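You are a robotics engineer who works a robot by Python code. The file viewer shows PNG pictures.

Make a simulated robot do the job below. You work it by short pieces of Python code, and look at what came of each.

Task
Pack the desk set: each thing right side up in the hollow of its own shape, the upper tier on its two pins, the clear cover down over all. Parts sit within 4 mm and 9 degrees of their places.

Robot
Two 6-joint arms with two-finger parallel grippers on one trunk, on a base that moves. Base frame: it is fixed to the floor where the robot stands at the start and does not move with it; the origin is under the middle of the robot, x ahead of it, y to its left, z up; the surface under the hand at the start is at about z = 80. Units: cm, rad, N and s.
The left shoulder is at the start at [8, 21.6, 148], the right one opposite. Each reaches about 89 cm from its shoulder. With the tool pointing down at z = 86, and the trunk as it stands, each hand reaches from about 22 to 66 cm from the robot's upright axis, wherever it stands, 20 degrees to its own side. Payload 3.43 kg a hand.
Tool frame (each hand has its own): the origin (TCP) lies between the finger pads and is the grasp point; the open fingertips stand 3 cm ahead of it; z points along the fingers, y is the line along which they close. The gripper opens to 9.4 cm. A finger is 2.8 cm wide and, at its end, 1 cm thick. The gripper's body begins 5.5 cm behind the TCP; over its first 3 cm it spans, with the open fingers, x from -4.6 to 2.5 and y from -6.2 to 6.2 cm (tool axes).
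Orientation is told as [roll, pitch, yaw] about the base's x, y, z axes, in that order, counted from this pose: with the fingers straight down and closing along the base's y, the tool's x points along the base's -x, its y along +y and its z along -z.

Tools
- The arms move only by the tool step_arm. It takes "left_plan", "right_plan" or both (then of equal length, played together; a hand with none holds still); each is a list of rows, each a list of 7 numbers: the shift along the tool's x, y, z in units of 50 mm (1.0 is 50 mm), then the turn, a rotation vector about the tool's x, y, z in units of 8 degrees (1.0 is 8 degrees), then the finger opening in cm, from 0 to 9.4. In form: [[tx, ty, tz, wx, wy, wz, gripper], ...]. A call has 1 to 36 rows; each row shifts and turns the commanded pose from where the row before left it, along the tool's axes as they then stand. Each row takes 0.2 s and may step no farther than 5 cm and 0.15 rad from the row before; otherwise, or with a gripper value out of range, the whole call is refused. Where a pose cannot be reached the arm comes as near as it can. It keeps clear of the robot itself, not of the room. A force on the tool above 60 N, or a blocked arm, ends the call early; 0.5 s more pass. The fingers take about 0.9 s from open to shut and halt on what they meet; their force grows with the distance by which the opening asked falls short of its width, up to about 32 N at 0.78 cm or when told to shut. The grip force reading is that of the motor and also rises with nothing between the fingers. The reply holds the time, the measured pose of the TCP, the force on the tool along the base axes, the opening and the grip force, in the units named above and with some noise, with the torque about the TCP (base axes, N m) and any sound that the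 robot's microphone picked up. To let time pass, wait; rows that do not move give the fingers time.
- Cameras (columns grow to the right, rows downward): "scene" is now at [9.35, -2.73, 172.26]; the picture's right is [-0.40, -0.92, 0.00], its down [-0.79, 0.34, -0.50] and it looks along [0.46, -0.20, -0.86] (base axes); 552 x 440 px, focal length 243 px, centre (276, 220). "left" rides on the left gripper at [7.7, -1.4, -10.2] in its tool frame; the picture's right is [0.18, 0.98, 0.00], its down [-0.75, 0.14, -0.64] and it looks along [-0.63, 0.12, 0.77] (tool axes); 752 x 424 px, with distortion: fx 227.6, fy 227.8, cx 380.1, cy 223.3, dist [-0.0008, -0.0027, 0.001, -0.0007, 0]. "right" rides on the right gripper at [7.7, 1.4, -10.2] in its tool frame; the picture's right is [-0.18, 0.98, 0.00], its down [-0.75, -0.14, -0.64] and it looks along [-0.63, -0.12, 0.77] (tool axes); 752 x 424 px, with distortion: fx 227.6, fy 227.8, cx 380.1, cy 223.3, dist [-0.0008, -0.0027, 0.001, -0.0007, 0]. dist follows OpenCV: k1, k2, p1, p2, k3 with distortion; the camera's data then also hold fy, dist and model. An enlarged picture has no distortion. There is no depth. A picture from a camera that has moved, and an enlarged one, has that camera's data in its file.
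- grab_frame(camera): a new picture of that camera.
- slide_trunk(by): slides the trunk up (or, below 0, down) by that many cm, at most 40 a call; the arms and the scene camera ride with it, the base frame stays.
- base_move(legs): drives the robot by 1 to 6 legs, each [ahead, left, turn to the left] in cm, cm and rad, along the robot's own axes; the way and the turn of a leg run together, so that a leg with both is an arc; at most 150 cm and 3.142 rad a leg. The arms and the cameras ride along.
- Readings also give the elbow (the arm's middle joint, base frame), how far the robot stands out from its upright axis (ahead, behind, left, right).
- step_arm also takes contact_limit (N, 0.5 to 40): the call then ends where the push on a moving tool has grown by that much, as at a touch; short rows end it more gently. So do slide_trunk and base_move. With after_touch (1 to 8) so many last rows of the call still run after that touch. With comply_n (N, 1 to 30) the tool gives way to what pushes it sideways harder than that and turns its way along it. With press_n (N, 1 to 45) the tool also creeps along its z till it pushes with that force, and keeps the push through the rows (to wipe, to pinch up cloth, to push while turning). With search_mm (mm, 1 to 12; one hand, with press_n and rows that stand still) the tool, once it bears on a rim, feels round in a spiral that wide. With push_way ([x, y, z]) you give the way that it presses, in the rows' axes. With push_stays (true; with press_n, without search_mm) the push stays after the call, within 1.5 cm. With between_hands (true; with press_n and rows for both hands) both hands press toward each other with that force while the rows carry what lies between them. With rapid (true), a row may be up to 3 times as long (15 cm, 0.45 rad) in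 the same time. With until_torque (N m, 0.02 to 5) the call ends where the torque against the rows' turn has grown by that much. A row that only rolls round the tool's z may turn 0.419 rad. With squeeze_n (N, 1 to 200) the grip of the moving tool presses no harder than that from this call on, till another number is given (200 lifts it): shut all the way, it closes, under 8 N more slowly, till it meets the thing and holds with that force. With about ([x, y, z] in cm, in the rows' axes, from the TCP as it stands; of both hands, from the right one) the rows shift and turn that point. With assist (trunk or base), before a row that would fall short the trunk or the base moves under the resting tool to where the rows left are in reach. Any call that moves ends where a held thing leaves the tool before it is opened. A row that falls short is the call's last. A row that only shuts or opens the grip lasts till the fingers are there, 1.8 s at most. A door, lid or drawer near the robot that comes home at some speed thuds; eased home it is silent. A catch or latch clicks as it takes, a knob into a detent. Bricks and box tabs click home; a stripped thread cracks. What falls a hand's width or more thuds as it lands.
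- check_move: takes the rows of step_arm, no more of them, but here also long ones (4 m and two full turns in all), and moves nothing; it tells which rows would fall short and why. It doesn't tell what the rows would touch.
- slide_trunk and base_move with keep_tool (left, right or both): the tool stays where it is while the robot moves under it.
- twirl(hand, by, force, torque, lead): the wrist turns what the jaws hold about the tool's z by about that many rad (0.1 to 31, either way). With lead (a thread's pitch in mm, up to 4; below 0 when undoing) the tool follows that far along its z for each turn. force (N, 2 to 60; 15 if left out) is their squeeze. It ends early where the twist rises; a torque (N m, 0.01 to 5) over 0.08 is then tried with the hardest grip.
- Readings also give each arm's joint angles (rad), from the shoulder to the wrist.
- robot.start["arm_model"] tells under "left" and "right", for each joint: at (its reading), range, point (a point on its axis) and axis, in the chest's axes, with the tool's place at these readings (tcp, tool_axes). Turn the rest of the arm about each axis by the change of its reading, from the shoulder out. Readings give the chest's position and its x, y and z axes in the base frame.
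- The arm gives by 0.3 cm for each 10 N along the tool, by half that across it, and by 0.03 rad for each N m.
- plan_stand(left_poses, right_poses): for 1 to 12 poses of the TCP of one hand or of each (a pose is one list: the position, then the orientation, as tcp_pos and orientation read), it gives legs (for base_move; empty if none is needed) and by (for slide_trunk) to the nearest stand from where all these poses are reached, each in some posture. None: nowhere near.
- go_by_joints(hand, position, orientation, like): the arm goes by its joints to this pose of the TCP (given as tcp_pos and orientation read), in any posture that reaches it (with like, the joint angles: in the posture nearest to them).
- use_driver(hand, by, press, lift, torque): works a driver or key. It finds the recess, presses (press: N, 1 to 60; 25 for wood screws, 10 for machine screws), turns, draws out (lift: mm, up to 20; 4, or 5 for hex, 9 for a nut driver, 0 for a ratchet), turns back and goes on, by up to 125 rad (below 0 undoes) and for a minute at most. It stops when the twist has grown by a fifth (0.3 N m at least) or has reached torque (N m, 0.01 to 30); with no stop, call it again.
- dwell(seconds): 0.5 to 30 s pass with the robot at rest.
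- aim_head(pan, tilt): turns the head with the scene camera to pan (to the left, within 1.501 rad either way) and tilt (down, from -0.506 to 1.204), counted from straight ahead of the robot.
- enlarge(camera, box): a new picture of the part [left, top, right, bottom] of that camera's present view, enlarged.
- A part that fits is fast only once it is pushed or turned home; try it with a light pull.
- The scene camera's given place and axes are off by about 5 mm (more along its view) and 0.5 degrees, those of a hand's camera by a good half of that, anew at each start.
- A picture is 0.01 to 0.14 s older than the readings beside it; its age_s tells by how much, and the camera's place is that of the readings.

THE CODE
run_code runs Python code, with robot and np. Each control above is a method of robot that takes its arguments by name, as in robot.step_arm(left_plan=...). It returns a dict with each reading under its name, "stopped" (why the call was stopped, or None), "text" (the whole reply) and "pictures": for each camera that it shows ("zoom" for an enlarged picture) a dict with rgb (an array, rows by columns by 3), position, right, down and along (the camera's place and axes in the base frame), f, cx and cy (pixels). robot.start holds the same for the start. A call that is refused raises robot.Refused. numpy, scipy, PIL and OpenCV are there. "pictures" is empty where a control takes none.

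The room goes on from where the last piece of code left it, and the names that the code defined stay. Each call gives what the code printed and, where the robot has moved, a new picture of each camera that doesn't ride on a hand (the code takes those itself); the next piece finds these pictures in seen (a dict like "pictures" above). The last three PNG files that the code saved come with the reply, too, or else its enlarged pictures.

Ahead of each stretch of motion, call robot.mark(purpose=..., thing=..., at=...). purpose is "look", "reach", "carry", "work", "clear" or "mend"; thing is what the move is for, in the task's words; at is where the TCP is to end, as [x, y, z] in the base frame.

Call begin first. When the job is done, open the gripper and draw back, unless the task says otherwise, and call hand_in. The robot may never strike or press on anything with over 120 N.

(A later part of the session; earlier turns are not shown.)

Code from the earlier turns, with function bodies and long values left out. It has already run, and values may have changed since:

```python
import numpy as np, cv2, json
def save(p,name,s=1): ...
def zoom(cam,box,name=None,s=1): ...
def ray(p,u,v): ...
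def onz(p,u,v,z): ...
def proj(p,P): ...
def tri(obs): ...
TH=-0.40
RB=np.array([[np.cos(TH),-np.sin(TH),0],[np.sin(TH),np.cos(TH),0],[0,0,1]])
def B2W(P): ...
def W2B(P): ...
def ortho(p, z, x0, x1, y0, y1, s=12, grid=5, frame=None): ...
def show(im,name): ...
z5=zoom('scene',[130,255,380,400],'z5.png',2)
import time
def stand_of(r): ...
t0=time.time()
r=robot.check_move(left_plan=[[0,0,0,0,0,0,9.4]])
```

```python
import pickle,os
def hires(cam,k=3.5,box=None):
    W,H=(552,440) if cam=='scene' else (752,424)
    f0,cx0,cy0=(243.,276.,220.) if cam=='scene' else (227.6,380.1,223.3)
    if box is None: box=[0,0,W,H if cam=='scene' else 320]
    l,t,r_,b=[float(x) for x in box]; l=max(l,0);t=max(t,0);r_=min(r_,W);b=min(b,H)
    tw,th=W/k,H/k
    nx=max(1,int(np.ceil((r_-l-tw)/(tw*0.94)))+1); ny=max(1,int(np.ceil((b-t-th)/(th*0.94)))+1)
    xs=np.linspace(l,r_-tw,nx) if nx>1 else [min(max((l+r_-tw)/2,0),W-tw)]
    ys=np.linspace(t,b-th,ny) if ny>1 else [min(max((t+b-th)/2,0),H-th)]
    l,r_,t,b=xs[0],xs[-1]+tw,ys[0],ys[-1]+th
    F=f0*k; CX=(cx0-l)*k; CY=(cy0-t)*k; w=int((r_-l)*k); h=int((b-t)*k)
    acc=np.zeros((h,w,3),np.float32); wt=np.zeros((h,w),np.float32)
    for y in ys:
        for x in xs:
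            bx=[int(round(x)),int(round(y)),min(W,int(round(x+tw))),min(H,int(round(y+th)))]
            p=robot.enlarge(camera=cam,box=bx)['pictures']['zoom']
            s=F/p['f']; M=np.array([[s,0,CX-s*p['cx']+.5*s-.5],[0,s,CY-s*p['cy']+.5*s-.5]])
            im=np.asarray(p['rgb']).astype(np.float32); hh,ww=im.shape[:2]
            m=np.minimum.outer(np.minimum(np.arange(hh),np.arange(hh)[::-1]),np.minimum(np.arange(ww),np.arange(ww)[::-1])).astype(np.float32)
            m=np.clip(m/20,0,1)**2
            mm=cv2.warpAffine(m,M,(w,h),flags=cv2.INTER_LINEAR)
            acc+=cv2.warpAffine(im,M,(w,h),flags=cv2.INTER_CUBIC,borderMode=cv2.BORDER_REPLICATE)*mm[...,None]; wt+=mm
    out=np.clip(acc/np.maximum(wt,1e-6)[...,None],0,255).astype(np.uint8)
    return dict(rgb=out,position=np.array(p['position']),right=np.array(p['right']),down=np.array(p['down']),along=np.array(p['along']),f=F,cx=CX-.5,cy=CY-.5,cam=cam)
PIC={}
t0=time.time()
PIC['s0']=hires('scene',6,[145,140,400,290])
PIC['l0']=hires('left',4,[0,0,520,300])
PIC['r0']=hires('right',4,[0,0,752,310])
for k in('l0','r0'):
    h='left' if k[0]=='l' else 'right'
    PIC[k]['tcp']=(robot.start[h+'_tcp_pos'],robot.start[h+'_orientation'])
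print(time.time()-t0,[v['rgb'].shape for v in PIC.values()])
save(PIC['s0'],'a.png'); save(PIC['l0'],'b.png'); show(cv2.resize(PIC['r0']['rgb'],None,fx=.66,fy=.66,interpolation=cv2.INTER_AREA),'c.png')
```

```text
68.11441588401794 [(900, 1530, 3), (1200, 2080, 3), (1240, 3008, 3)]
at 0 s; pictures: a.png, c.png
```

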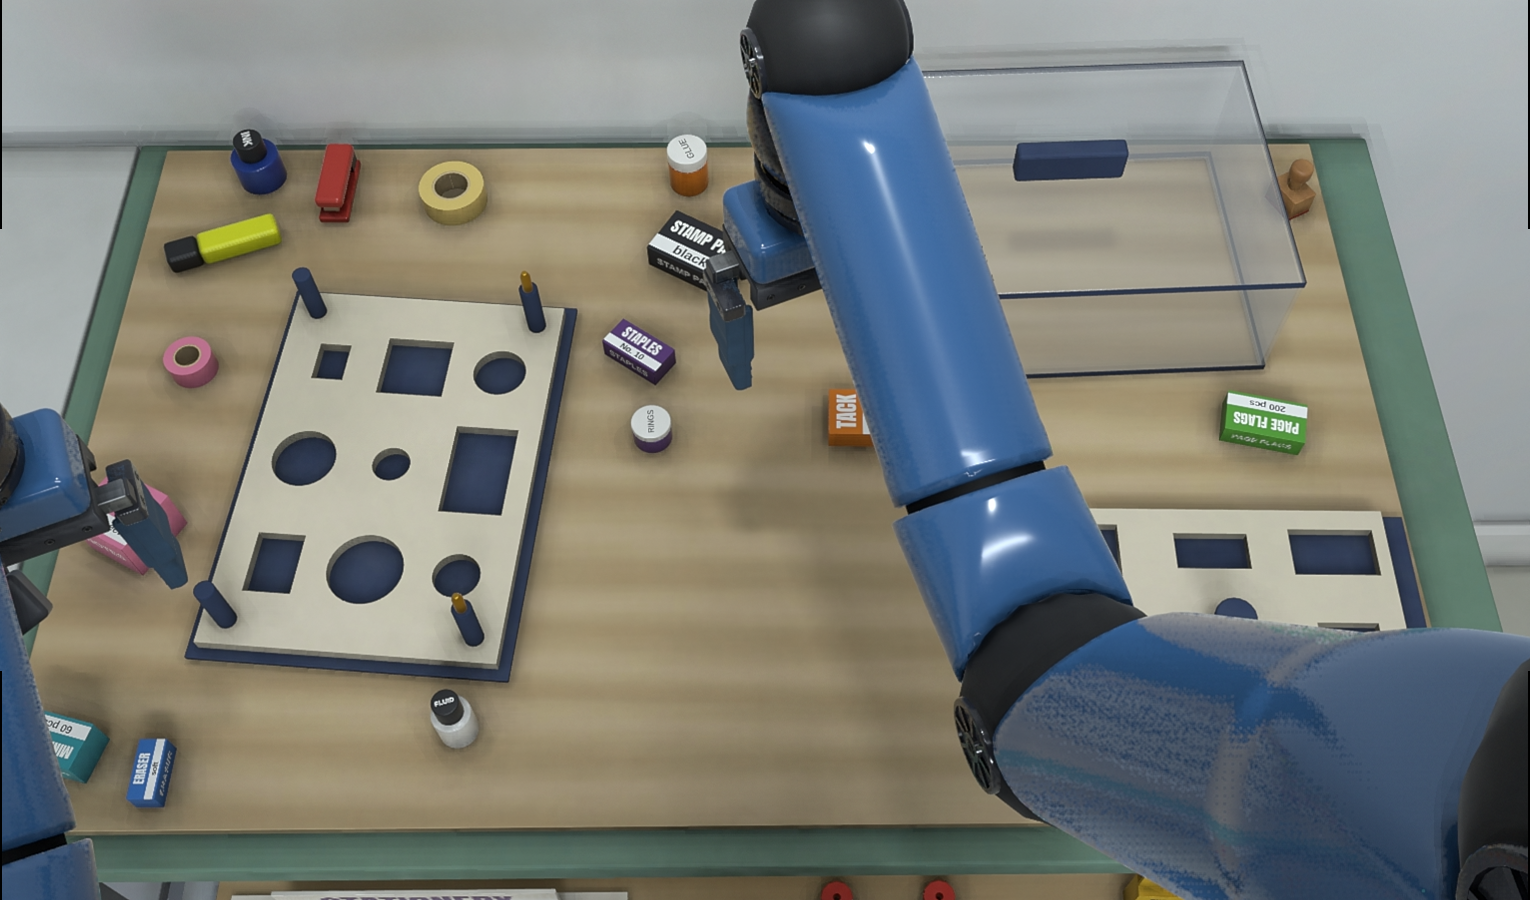

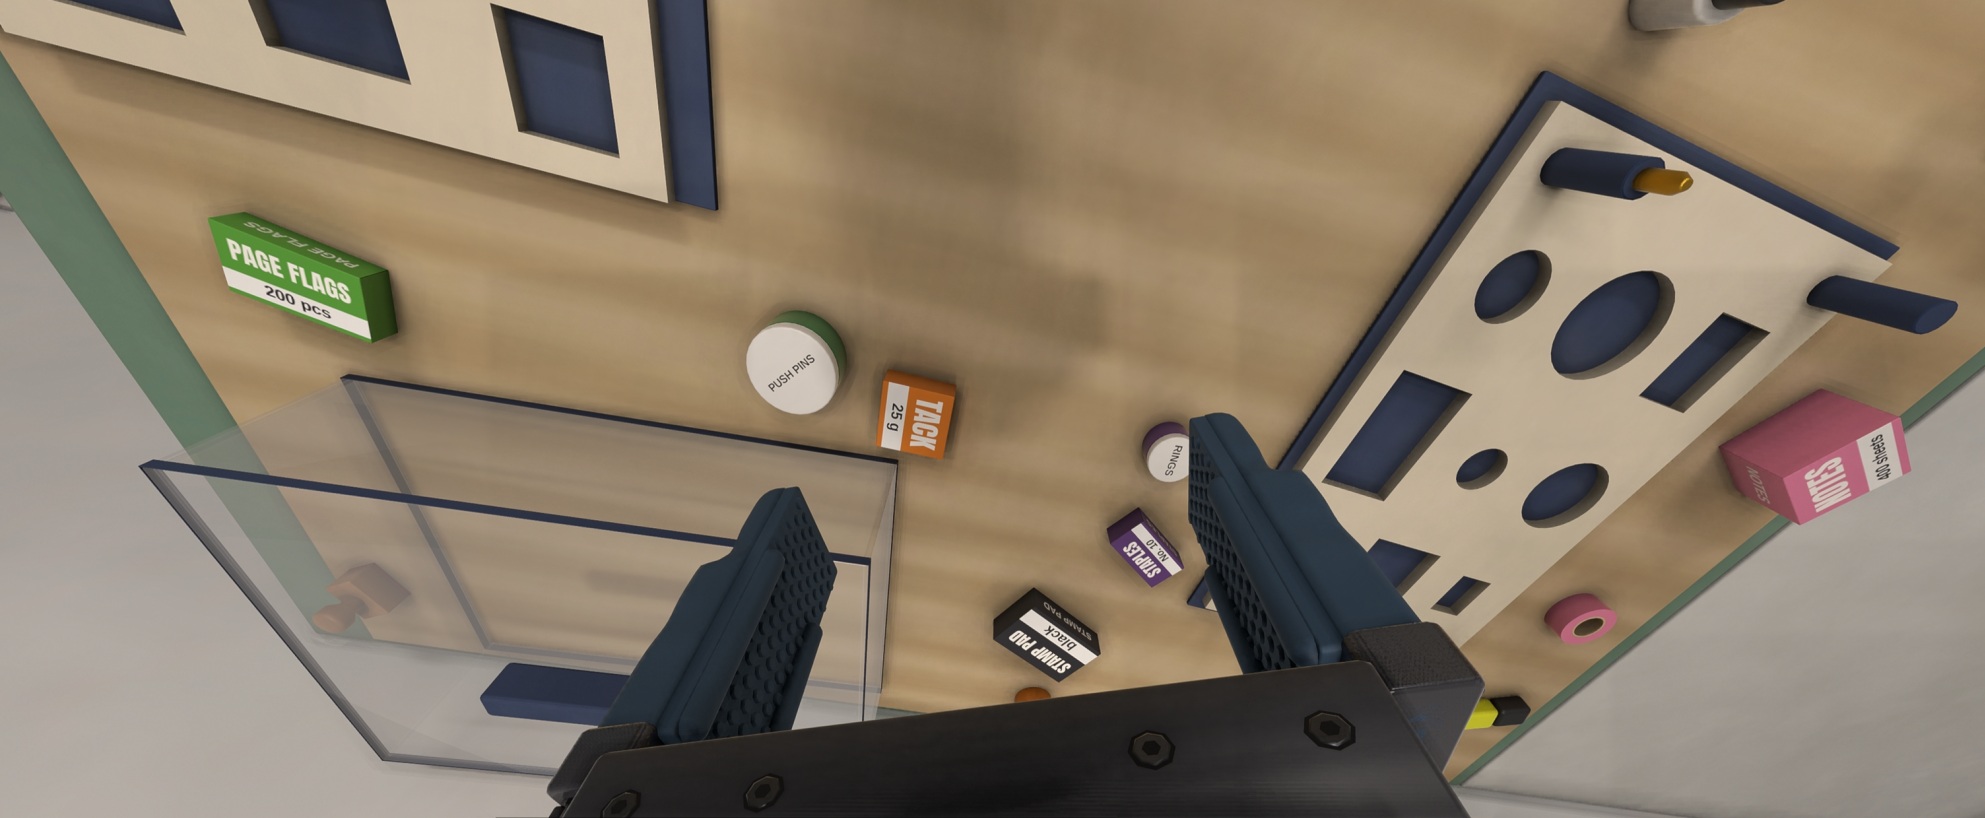

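```python
s0,l0,r0=PIC['s0'],PIC['l0'],PIC['r0']
def T2(name,a,b):
    X,e=tri([(s0,*a),(r0,b[0]/.66,b[1]/.66)]); print(name,np.round(W2B(X),2),e)
T2('cov bot nr',(1264,368),(346,378));T2('cov top nr',(1305,285),(143,466));T2('cov top fr',(1243,62),(384,758));T2('cov bot fr',(1210,154),(487,645))
T2('tier cream fr',(1381,512),(3,33))
T2('tier hollow',(1176,535),(409,83));T2('tier hollow',(1248,535),(268,45));
T2('flags top',(1308,406),(228,290));T2('flags top',(1227,393),(373,343))
T2('pad',(677,212),(1059,681));T2('pad',(648,246),(1100,653))
T2('staples',(623,320),(1152,586));T2('staples',(604,342),(1183,568))
T2('tray',(577,309),(1188,603));T2('tray',(509,682),(1545,71));T2('tray',(185,657),(1899,249))
T2('tray cream',(497,663),(1560,101));T2('tray cream',(194,641),(1891,264))
T2('pin',(457,597),(1690,182));T2('post',(204,590),(1937,317))
T2('stamp knob',(1301,168),(327,618))
T2('washi',(187,355),(1587,626))
def crop(p,P,rad=6,size=500):
    c=proj(p,B2W(P)); d=(B2W(P)-p['position'])@p['along']; s=size/(2*rad*p['f']/d)
    M=np.array([[s,0,size/2-s*c[0]],[0,s,size/2-s*c[1]]])
    q=dict(p); q['rgb']=cv2.warpAffine(p['rgb'],M,(size,size),flags=cv2.INTER_CUBIC); q['f']=p['f']*s; q['cx']=s*p['cx']+M[0,2]; q['cy']=s*p['cy']+M[1,2]
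    return q
a=crop(s0,(89.5,-40,83),6,600); b=crop(r0,(89.5,-40,83),8,600)
show(np.hstack([a['rgb'],b['rgb']]),'a.png')
show(cv2.resize(l0['rgb'],None,fx=.8,fy=.8,interpolation=cv2.INTER_AREA),'b.png')
```

```text
cov bot nr [ 72.21 -35.53  81.47] [0.17, 0.17]
cov top nr [ 72.05 -35.4   91.77] [0.14, 0.14]
cov top fr [ 93.37 -34.62  91.77] [0.03, 0.03]
cov bot fr [ 93.37 -34.66  81.62] [0.02, 0.02]
tier cream fr [ 59.25 -41.34  82.33] [0.16, 0.16]
tier hollow [ 57.62 -26.71  82.02] [0.11, 0.11]
tier hollow [ 57.54 -31.72  82.07] [0.09, 0.09]
flags top [ 67.74 -37.55  83.  ] [0.14, 0.14]
flags top [ 68.98 -31.84  82.99] [0.18, 0.18]
pad [86.2   9.05 83.22] [0.08, 0.08]
pad [82.9  11.28 82.96] [0.0, 0.0]
staples [76.29 12.98 82.34] [0.05, 0.05]
staples [74.12 14.29 82.59] [0.1, 0.1]
tray [78.14 16.74 81.22] [0.01, 0.01]
tray [47.18 19.3  81.23] [0.0, 0.0]
tray [49.1  41.25 81.4 ] [0.01, 0.01]
tray cream [48.06 19.96 82.32] [0.05, 0.05]
tray cream [49.81 40.44 82.32] [0.04, 0.04]
pin [49.84 21.58 88.85] [0.02, 0.02]
post [51.36 38.48 86.96] [0.01, 0.01]
stamp knob [ 87.79 -39.9   85.84] [0.11, 0.11]
washi [73.   45.41 82.61] [0.03, 0.03]
at 0 s; pictures: a.png, b.png
```

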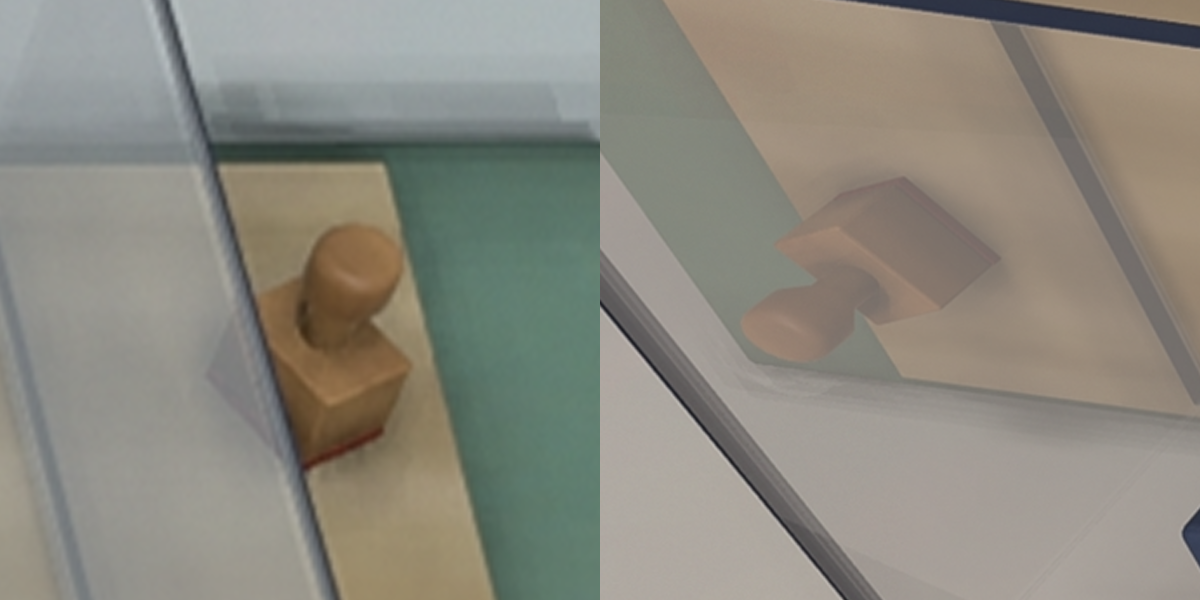

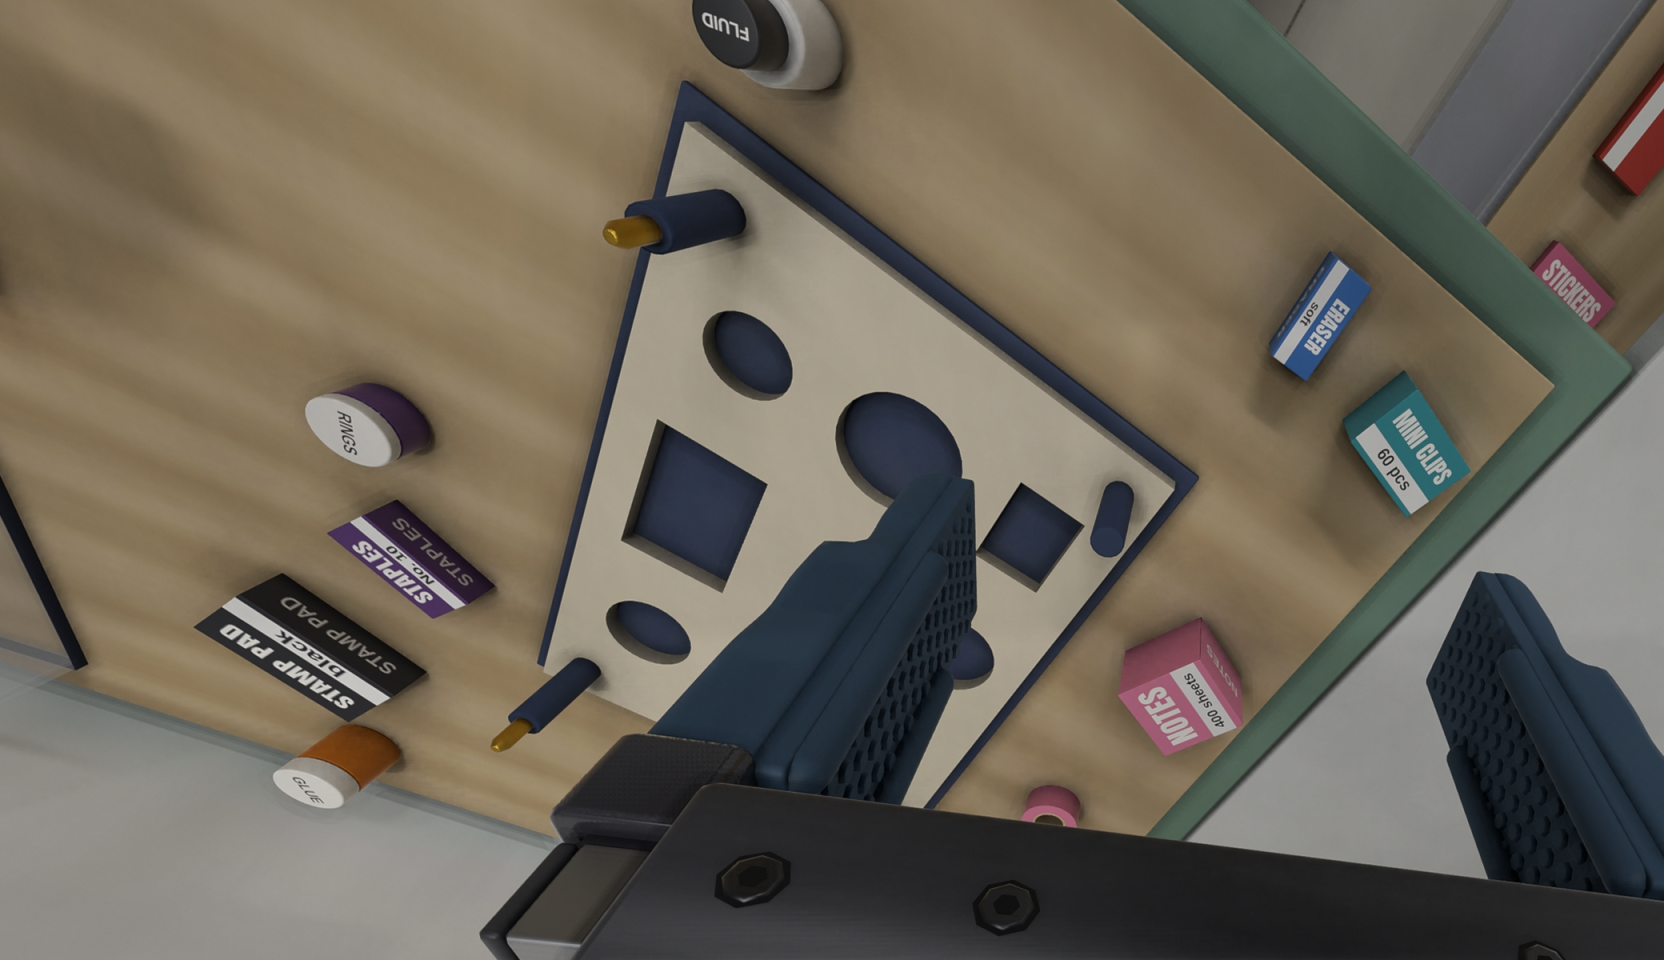

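```python
LOG=[]
ST=dict(robot.start)
def upd(r):
    for k,v in r.items():
        if k not in('pictures','text'): ST[k]=v
    LOG.append({k:v for k,v in r.items() if k!='pictures'})
    return r
def base_to(xb,yb,head=TH,**kw):
    x,y,h=ST['robot x, y, heading']; d=B2W([xb,yb,0])[:2]-np.array([x,y]); th=head-h
    d=np.array([[np.cos(h),np.sin(h)],[-np.sin(h),np.cos(h)]])@d
    if abs(th)>1e-3:
        V=np.array([[np.sin(th),-(1-np.cos(th))],[1-np.cos(th),np.sin(th)]])/th; d=np.linalg.solve(V,d)
    return upd(robot.base_move(legs=[[float(d[0]),float(d[1]),float(th)]],**kw))
robot.mark(purpose='reach',thing='the things of the desk set',at=[float(v) for v in B2W([69,-26.6,104.4])])
r=base_to(14,-2)
print(r['text'])
print(W2B(ST['robot x, y, heading'][:2]+[0]))
```

```text
t: 2.4
left_tcp_pos: [70.53, -11.33, 104.33]
left_orientation: [0.0, 0.001, -0.397]
left_ft_force: [0.1, -0.4, -0.2]
left_moment: [0.03, 0.02, 0.01]
left_width: 9.41
left_grasp_force: 0.1
left_joint angles: [-0.056, 0.375, 0.0, 1.604, 0.0, -1.981, 0.056]
left_elbow: [42.91, 2.07, 115.72]
right_tcp_pos: [53.42, -51.37, 104.28]
right_orientation: [-0.001, 0.002, -0.396]
right_ft_force: [0.0, -0.4, 0.6]
right_moment: [0.01, 0.02, -0.02]
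right_width: 9.4
right_grasp_force: 0.1
right_joint angles: [0.065, 0.37, 0.0, 1.614, 0.0, -1.984, -0.065]
right_elbow: [25.74, -37.81, 115.6]
trunk travel left (down, up): [-81.1, 2.9]
robot x, y, heading: [11.95, -7.14, -0.394]
stands out: [60.0, 39.8, 35.6, 38.3]
chest position: [12.03, -7.38, 148.02]
chest axes: [[0.9224, -0.3861, -0.0014], [0.3861, 0.9224, 0.0007], [0.0011, -0.0012, 1.0]]
head pan, tilt: [-0.408, 1.044]
[13.78712584 -1.92282631  0.        ]
at 2 s; pictures: scene
```

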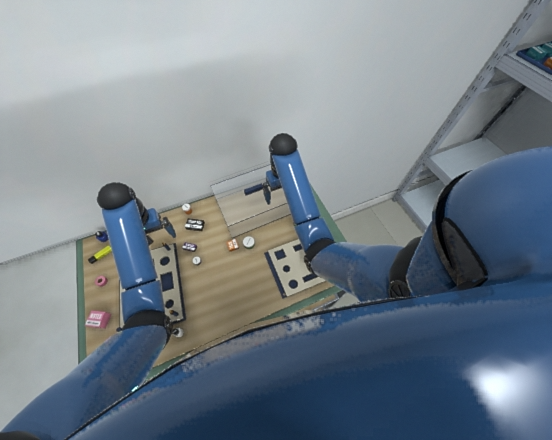

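```python
def snap(name,cam,k=4,box=None):
    p=hires(cam,k,box)
    if cam!='scene': p['tcp']=(list(ST[cam+'_tcp_pos']),list(ST[cam+'_orientation'])); p['q']=list(ST[cam+'_joint angles']); p['width']=ST[cam+'_width']
    p['chest']=(ST['chest position'],ST['chest axes'])
    PIC[name]=p; return p
s1=snap('s1','scene',6,[70,155,350,350])
l1=snap('l1','left',4,[0,0,752,310])
r1=snap('r1','right',4,[0,0,752,310])
def fit_w(im,w=1700): return cv2.resize(im,None,fx=w/im.shape[1],fy=w/im.shape[1],interpolation=cv2.INTER_AREA)
save(s1,'a.png'); show(fit_w(l1['rgb']),'b.png'); show(fit_w(r1['rgb']),'c.png')
```

```text
at 2 s; pictures: a.png, b.png, c.png
```

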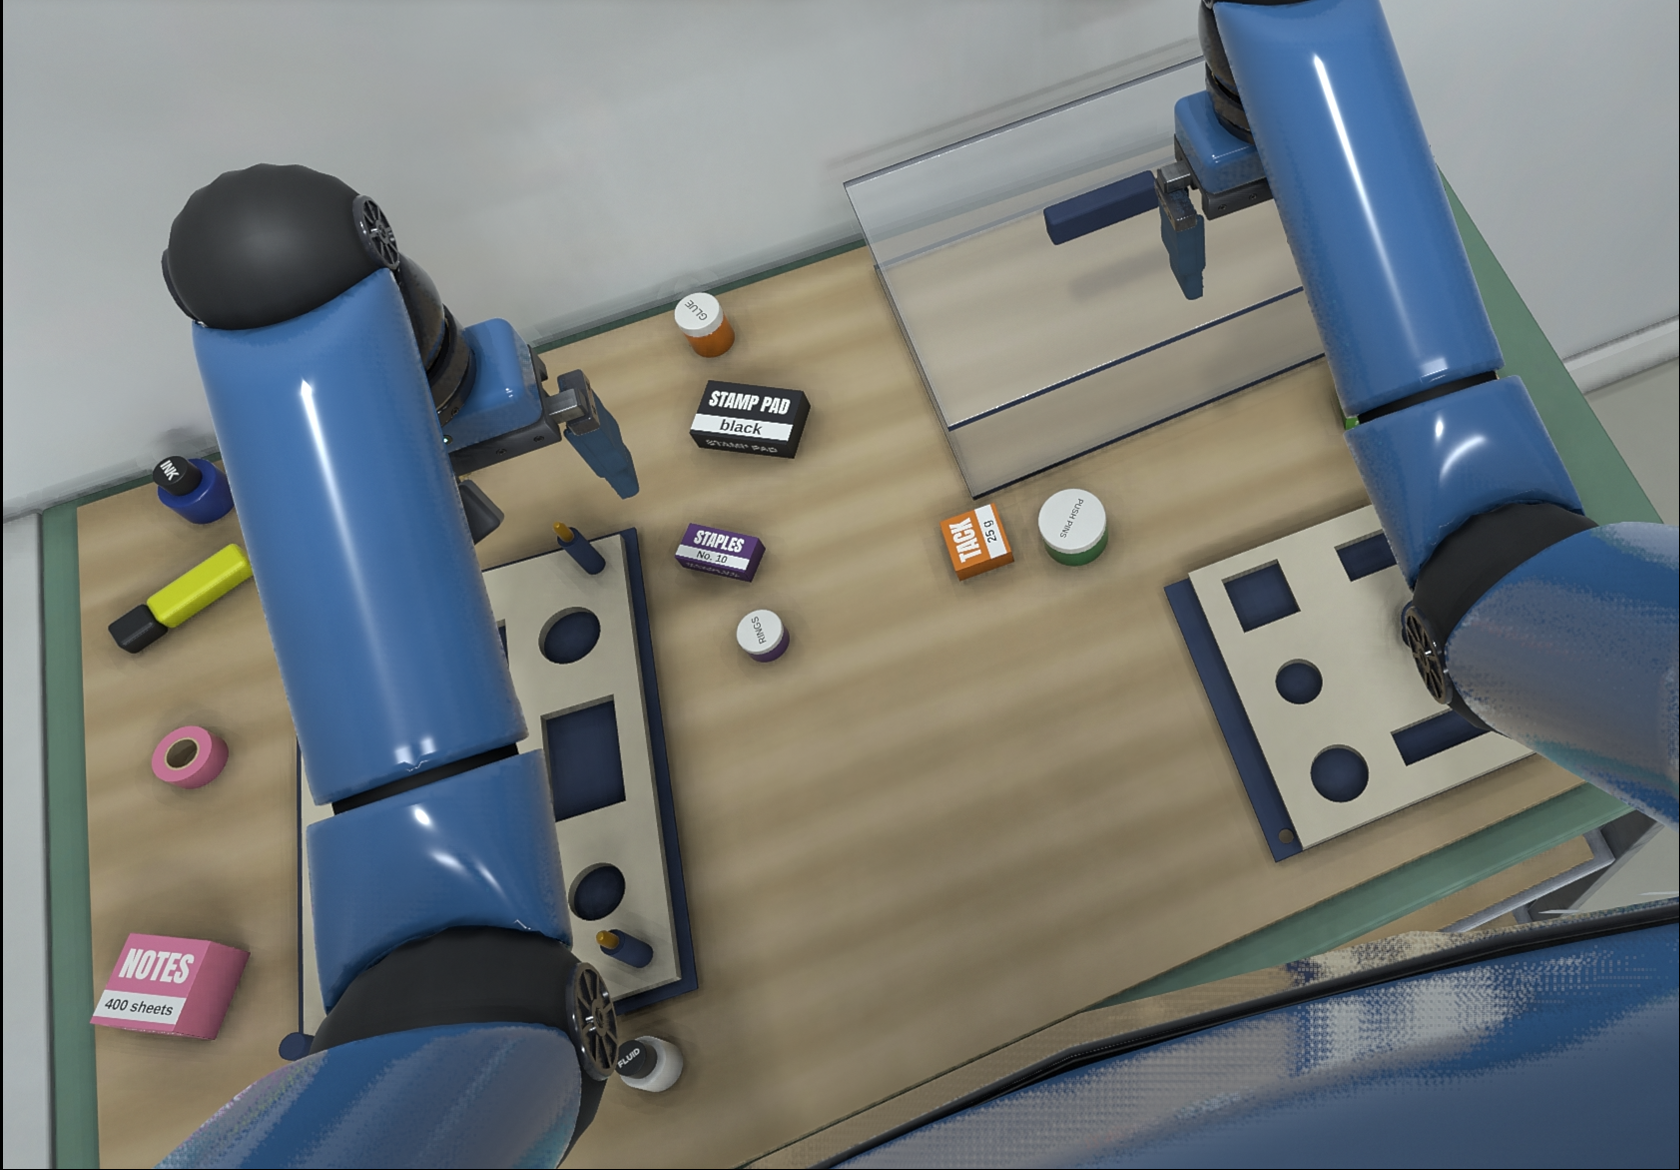

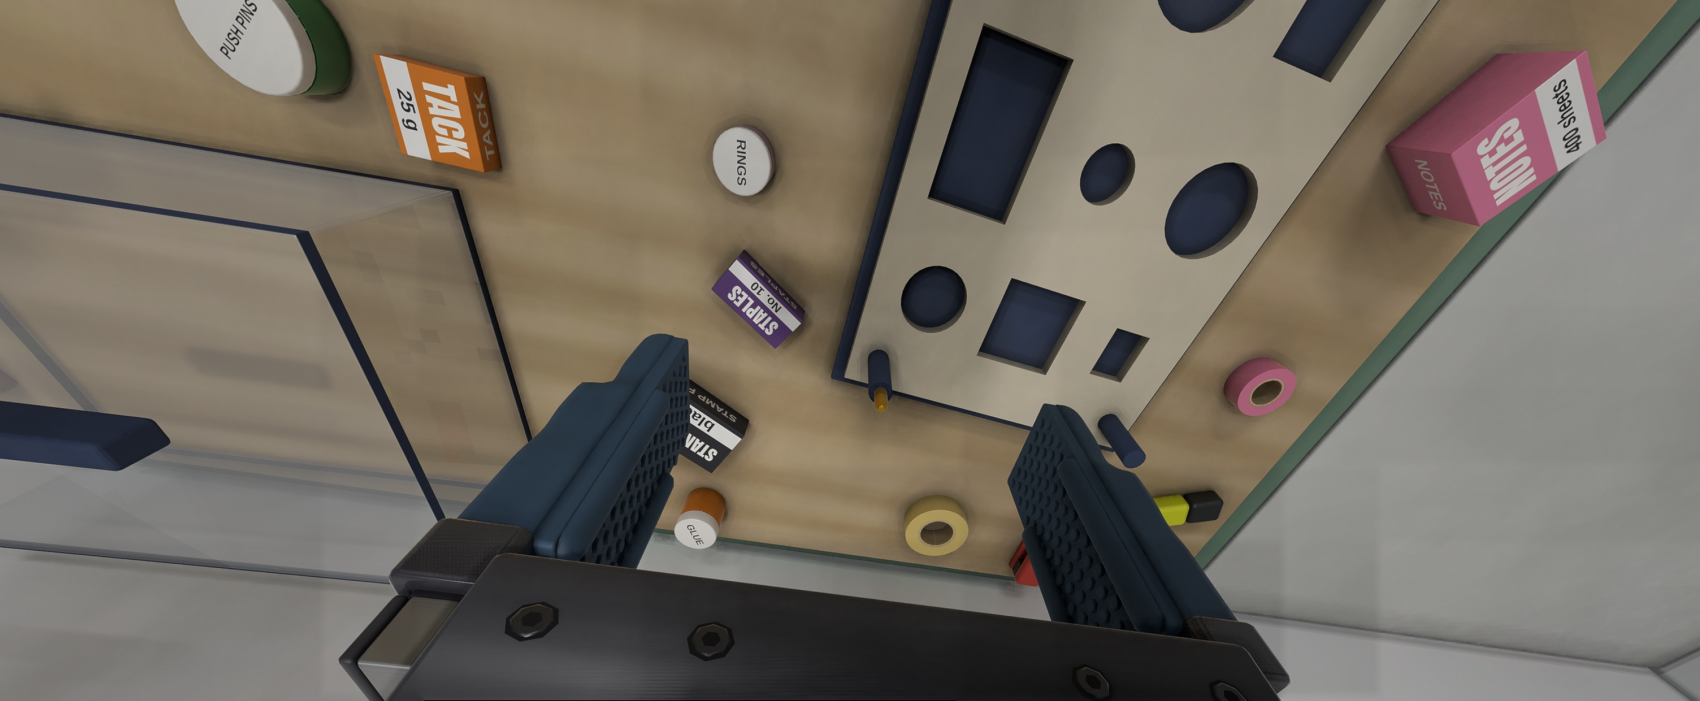

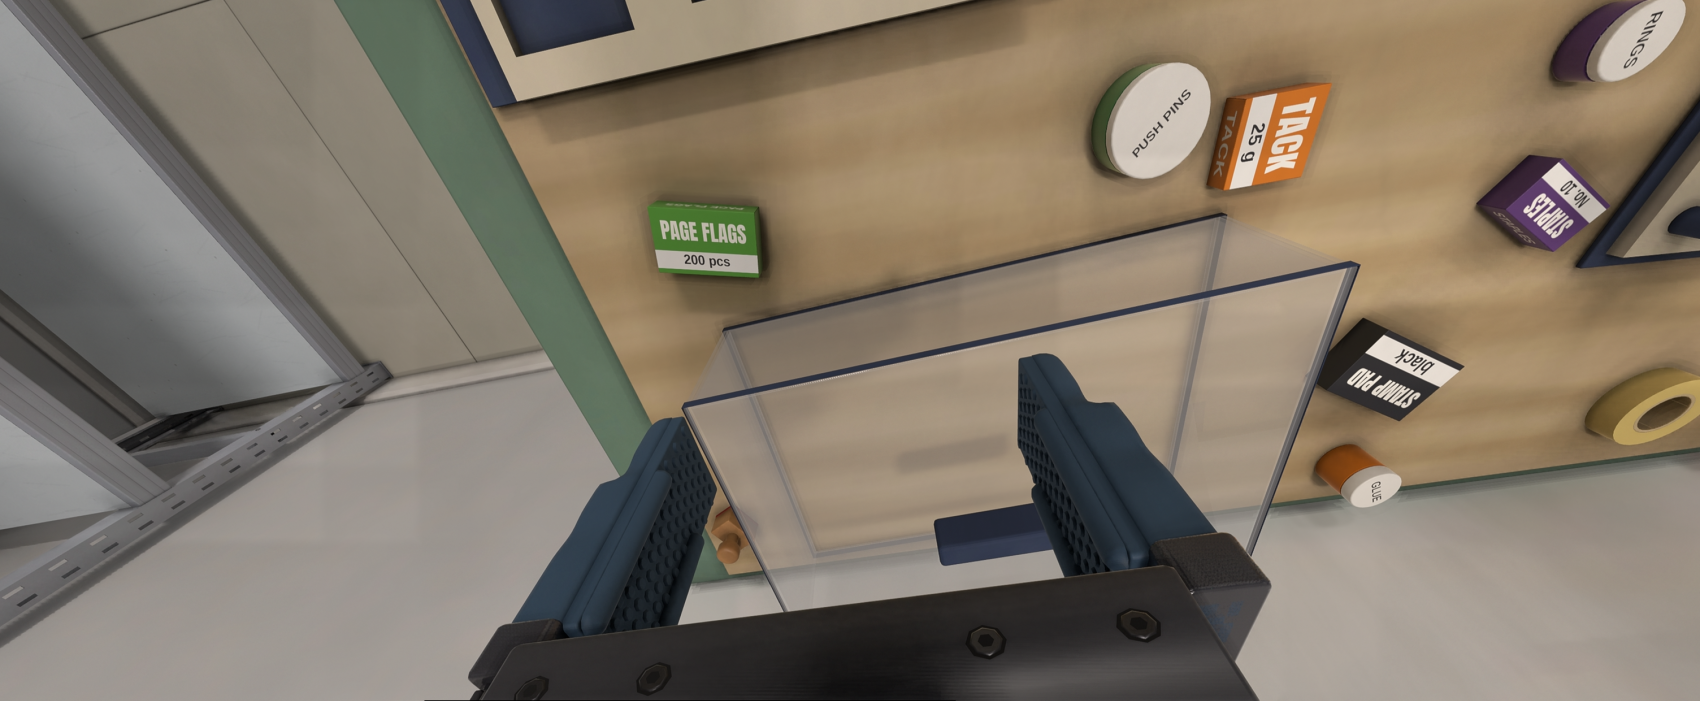

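```python
src=r'''
import numpy as np, cv2
from scipy.spatial.transform import Rotation as Rot
from scipy.ndimage import map_coordinates, gaussian_filter1d
AM=robot.start['arm_model']
R0T=np.diag([-1.,1,-1])
def Rz(a): c,s=np.cos(a),np.sin(a); return np.array([[c,-s,0],[s,c,0],[0,0,1.]])
def Ry(a): c,s=np.cos(a),np.sin(a); return np.array([[c,0,s],[0,1,0],[-s,0,c]])
def rv(v): return Rot.from_rotvec(v).as_matrix()
def ori2R(o): return RB.T@Rot.from_euler('xyz',o).as_matrix()@R0T      # tool axes in B
def R2ori(R): return Rot.from_matrix(RB@R@R0T).as_euler('xyz')
def toolR(yaw,tilt=0.): return Rz(np.radians(yaw))@Ry(-np.radians(tilt))@R0T   # tilt>0: fingers point forward
def tcpB(h,st=None):
    st=st or ST
    return W2B(st[h+'_tcp_pos']),ori2R(st[h+'_orientation'])
def chestB(st=None):
    st=st or ST
    return W2B(st['chest position']),RB.T@np.array(st['chest axes']).T
def fk(h,q):
    m=AM[h]; R=np.eye(3); t=np.zeros(3); pts=[]; axs=[]
    for i in range(7):
        p=np.array(m['point'][i]); a=np.array(m['axis'][i],float)
        pts.append(R@p+t)
        if np.linalg.norm(a)<.5: axs.append(np.zeros(3)); continue
        a/=np.linalg.norm(a); axs.append(R@a); Q=rv(a*(q[i]-m['at'][i]))
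        t=t+R@(p-Q@p); R=R@Q
    return R@np.array(m['tcp'])+t, R@np.array(m['tool_axes']).T, np.array(pts), np.array(axs)
def ik(h,P,R,q0,ch,it=60):
    cp,cR=ch; P=cR.T@(np.asarray(P)-cp); R=cR.T@R; q=np.array(q0,float); rg=np.array(AM[h]['range'])
    for _ in range(it):
        p,r,pts,axs=fk(h,q); e=np.r_[P-p,20*Rot.from_matrix(R@r.T).as_rotvec()]
        if np.linalg.norm(e)<1e-3: break
        J=np.vstack([np.cross(axs,p-pts).T,20*axs.T])
        dq=J.T@np.linalg.solve(J@J.T+0.5*np.eye(6),e); dq*=min(1,.3/np.abs(dq).max())
        q=np.clip(q+dq,rg[:,0],rg[:,1])
    mg=np.minimum(q-rg[:,0],rg[:,1]-q); mg[2]=9
    return q,np.linalg.norm(e),mg,(pts@cR.T+cp)
# ---------- solids
def sbox(c,R,hs): return ('b',np.asarray(c,float),np.asarray(R,float),np.asarray(hs,float))
def scyl(c,R,r,hh): return ('c',np.asarray(c,float),np.asarray(R,float),np.array([r,r,hh],float))
def scap(a,b,r):
    a=np.asarray(a,float);b=np.asarray(b,float);d=b-a;L=np.linalg.norm(d);z=d/L
    x=np.cross(z,[.3,.5,.81]);x/=np.linalg.norm(x); return scyl((a+b)/2,np.c_[x,np.cross(z,x),z],r,L/2+r*.8)
def hit(s,P,C,grow=0.):
    k,c,R,hs=s; hs=hs+grow; o=(P-c)@R; d=(C-P)@R; d=np.where(np.abs(d)<1e-9,1e-9,d)
    t1=(-hs-o)/d; t2=(hs-o)/d; lo=np.minimum(t1,t2); hi=np.maximum(t1,t2)
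    if k=='b': a=lo.max(1); b=hi.min(1)
    else:
        A=(d[:,:2]**2).sum(1); Bq=(o[:,:2]*d[:,:2]).sum(1); Cq=(o[:,:2]**2).sum(1)-hs[0]**2
        D=Bq*Bq-A*Cq; sq=np.sqrt(np.maximum(D,0)); a=np.maximum((-Bq-sq)/A,lo[:,2]); b=np.where(D>0,np.minimum((-Bq+sq)/A,hi[:,2]),-1)
    return (np.maximum(a,0)<np.minimum(b,1))
def hand_solids(P,R,w):
    S=[sbox(P+R@[-1.0,0,-12.7],R,[3.8,7.3,7.4])]
    for s in(-1,1):
        S.append(sbox(P+R@[0,s*(w/2+.55),2.2],R,[1.3,.68,1.0]))
        S.append(sbox(P+R@[0,s*(w/2+1.1),-2.1],R,[1.65,1.25,3.7]))
    return S
def robot_solids(st,cam):
    S=[]; cp,cR=chestB(st)
    for h in('left','right'):
        P,R=tcpB(h,st); S+=hand_solids(P,R,st[h+'_width'])
        pts=fk(h,st[h+'_joint angles'])[2]@cR.T+cp
        if cam!=h:
            S+=[scap(pts[1],pts[3],8.),scap(pts[3],pts[5],6.3),scap(pts[5],P-R[:,2]*12,5.5),sbox(P+R@[7,0,-11],R,[3,3.5,3])]
    if cam=='scene': S.append(sbox(cp+cR@[0,0,0],cR,[14.3,30,9]))
    return S
# ---------- edge samples
def line(a,b,n,m=.1):
    a=np.asarray(a,float);b=np.asarray(b,float);t=np.linspace(m,1-m,n)[:,None]
    return a+(b-a)*t,np.tile((b-a)/np.linalg.norm(b-a),(n,1))
def rect(u,v,a,b,z,n=8,m=.1):
    c=[(u-a/2,v-b/2,z),(u+a/2,v-b/2,z),(u+a/2,v+b/2,z),(u-a/2,v+b/2,z)]
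    return cat([line(c[i],c[(i+1)%4],n,m) for i in range(4)])
def circ(u,v,d,z,n=32):
    t=(np.arange(n)+.5)*2*np.pi/n
    return np.c_[u+d/2*np.cos(t),v+d/2*np.sin(t),np.full(n,z)],np.c_[-np.sin(t),np.cos(t),np.zeros(n)]
def sil(u,v,d,z0,z1,C,n=6):
    e=C[:2]-[u,v]; D=np.linalg.norm(e); a=np.arctan2(e[1],e[0]); b=np.arccos(min(d/2/D,1))
    return cat([line((u+d/2*np.cos(a+s*b),v+d/2*np.sin(a+s*b),z0),(u+d/2*np.cos(a+s*b),v+d/2*np.sin(a+s*b),z1),n,.15) for s in(-1,1)])
def cat(L): return np.vstack([l[0] for l in L]),np.vstack([l[1] for l in L])
'''
open('lib1.py','w').write(src); exec(src)
st0={k:v for k,v in robot.start.items() if k not in('pictures','text','arm_model')}
st1={k:v for k,v in ST.items() if k not in('pictures','text','arm_model')}
for k in('s0','l0','r0'): PIC[k]['st']=st0
for k in('s1','l1','r1'): PIC[k]['st']=st1
for st in(st0,st1):
  for h in('left','right'):
    cp,cR=chestB(st); p,R,pts,_=fk(h,st[h+'_joint angles']); P,RR=tcpB(h,st)
    print(h,np.round(cR@p+cp,2),np.round(P,2),np.round(Rot.from_matrix((cR@R)@RR.T).as_rotvec(),4))
for k in('l0','l1','r0','r1'):
    p=PIC[k]; P,R=tcpB(p['cam'],p['st']); print(k,np.round((W2B(p['position'])-P)@R,3),np.round(W2B(p['along'])@R,4),np.round(W2B(p['right'])@R,4))
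for k in('s0','s1'):
    p=PIC[k]; P,R=chestB(p['st']); print(k,np.round((W2B(p['position'])-P)@R,3),np.round(W2B(p['along'])@R,4),np.round(W2B(p['right'])@R,4))
a=ortho(s1,82.2,38,62,-45,-12,30,1); b=ortho(s0,82.2,38,62,-45,-12,30,1)
show(np.hstack([a,b]),'a.png')
show(ortho(s0,82.2,36,96,2,54,22,5),'b.png')
```

```text
left [ 43.38  38.88 104.43] [ 43.64  38.97 104.25] [-0.002   0.0025  0.    ]
right [ 60.17  -1.35 104.49] [ 60.2   -1.26 104.4 ] [ 0.0003 -0.0006 -0.    ]
left [ 69.01  17.03 104.33] [ 69.37  17.03 104.33] [0.0008 0.0022 0.0006]
right [ 68.97 -26.51 104.37] [ 69.21 -26.51 104.28] [ 0.0018 -0.0006 -0.0005]
l0 [  7.66   -1.33  -10.189] [-0.6309  0.1177  0.7668] [1.841e-01 9.829e-01 6.000e-04]
l1 [  7.829  -1.37  -10.052] [-0.6307  0.1212  0.7665] [ 0.1873  0.9824 -0.0011]
r0 [  7.692   1.452 -10.102] [-0.6322 -0.1152  0.7663] [-0.1819  0.9833 -0.0024]
r1 [  7.79    1.153 -10.216] [-0.6314 -0.1169  0.7666] [-0.1839  0.983  -0.0015]
s0 [ 9.423 -2.73  24.193] [ 0.4623 -0.1998 -0.864 ] [-0.3968 -0.9179 -0.    ]
s1 [ 9.487 -2.762 24.236] [ 0.462  -0.1997 -0.8641] [-0.3968 -0.9179  0.    ]
at 2 s; pictures: a.png, b.png
```

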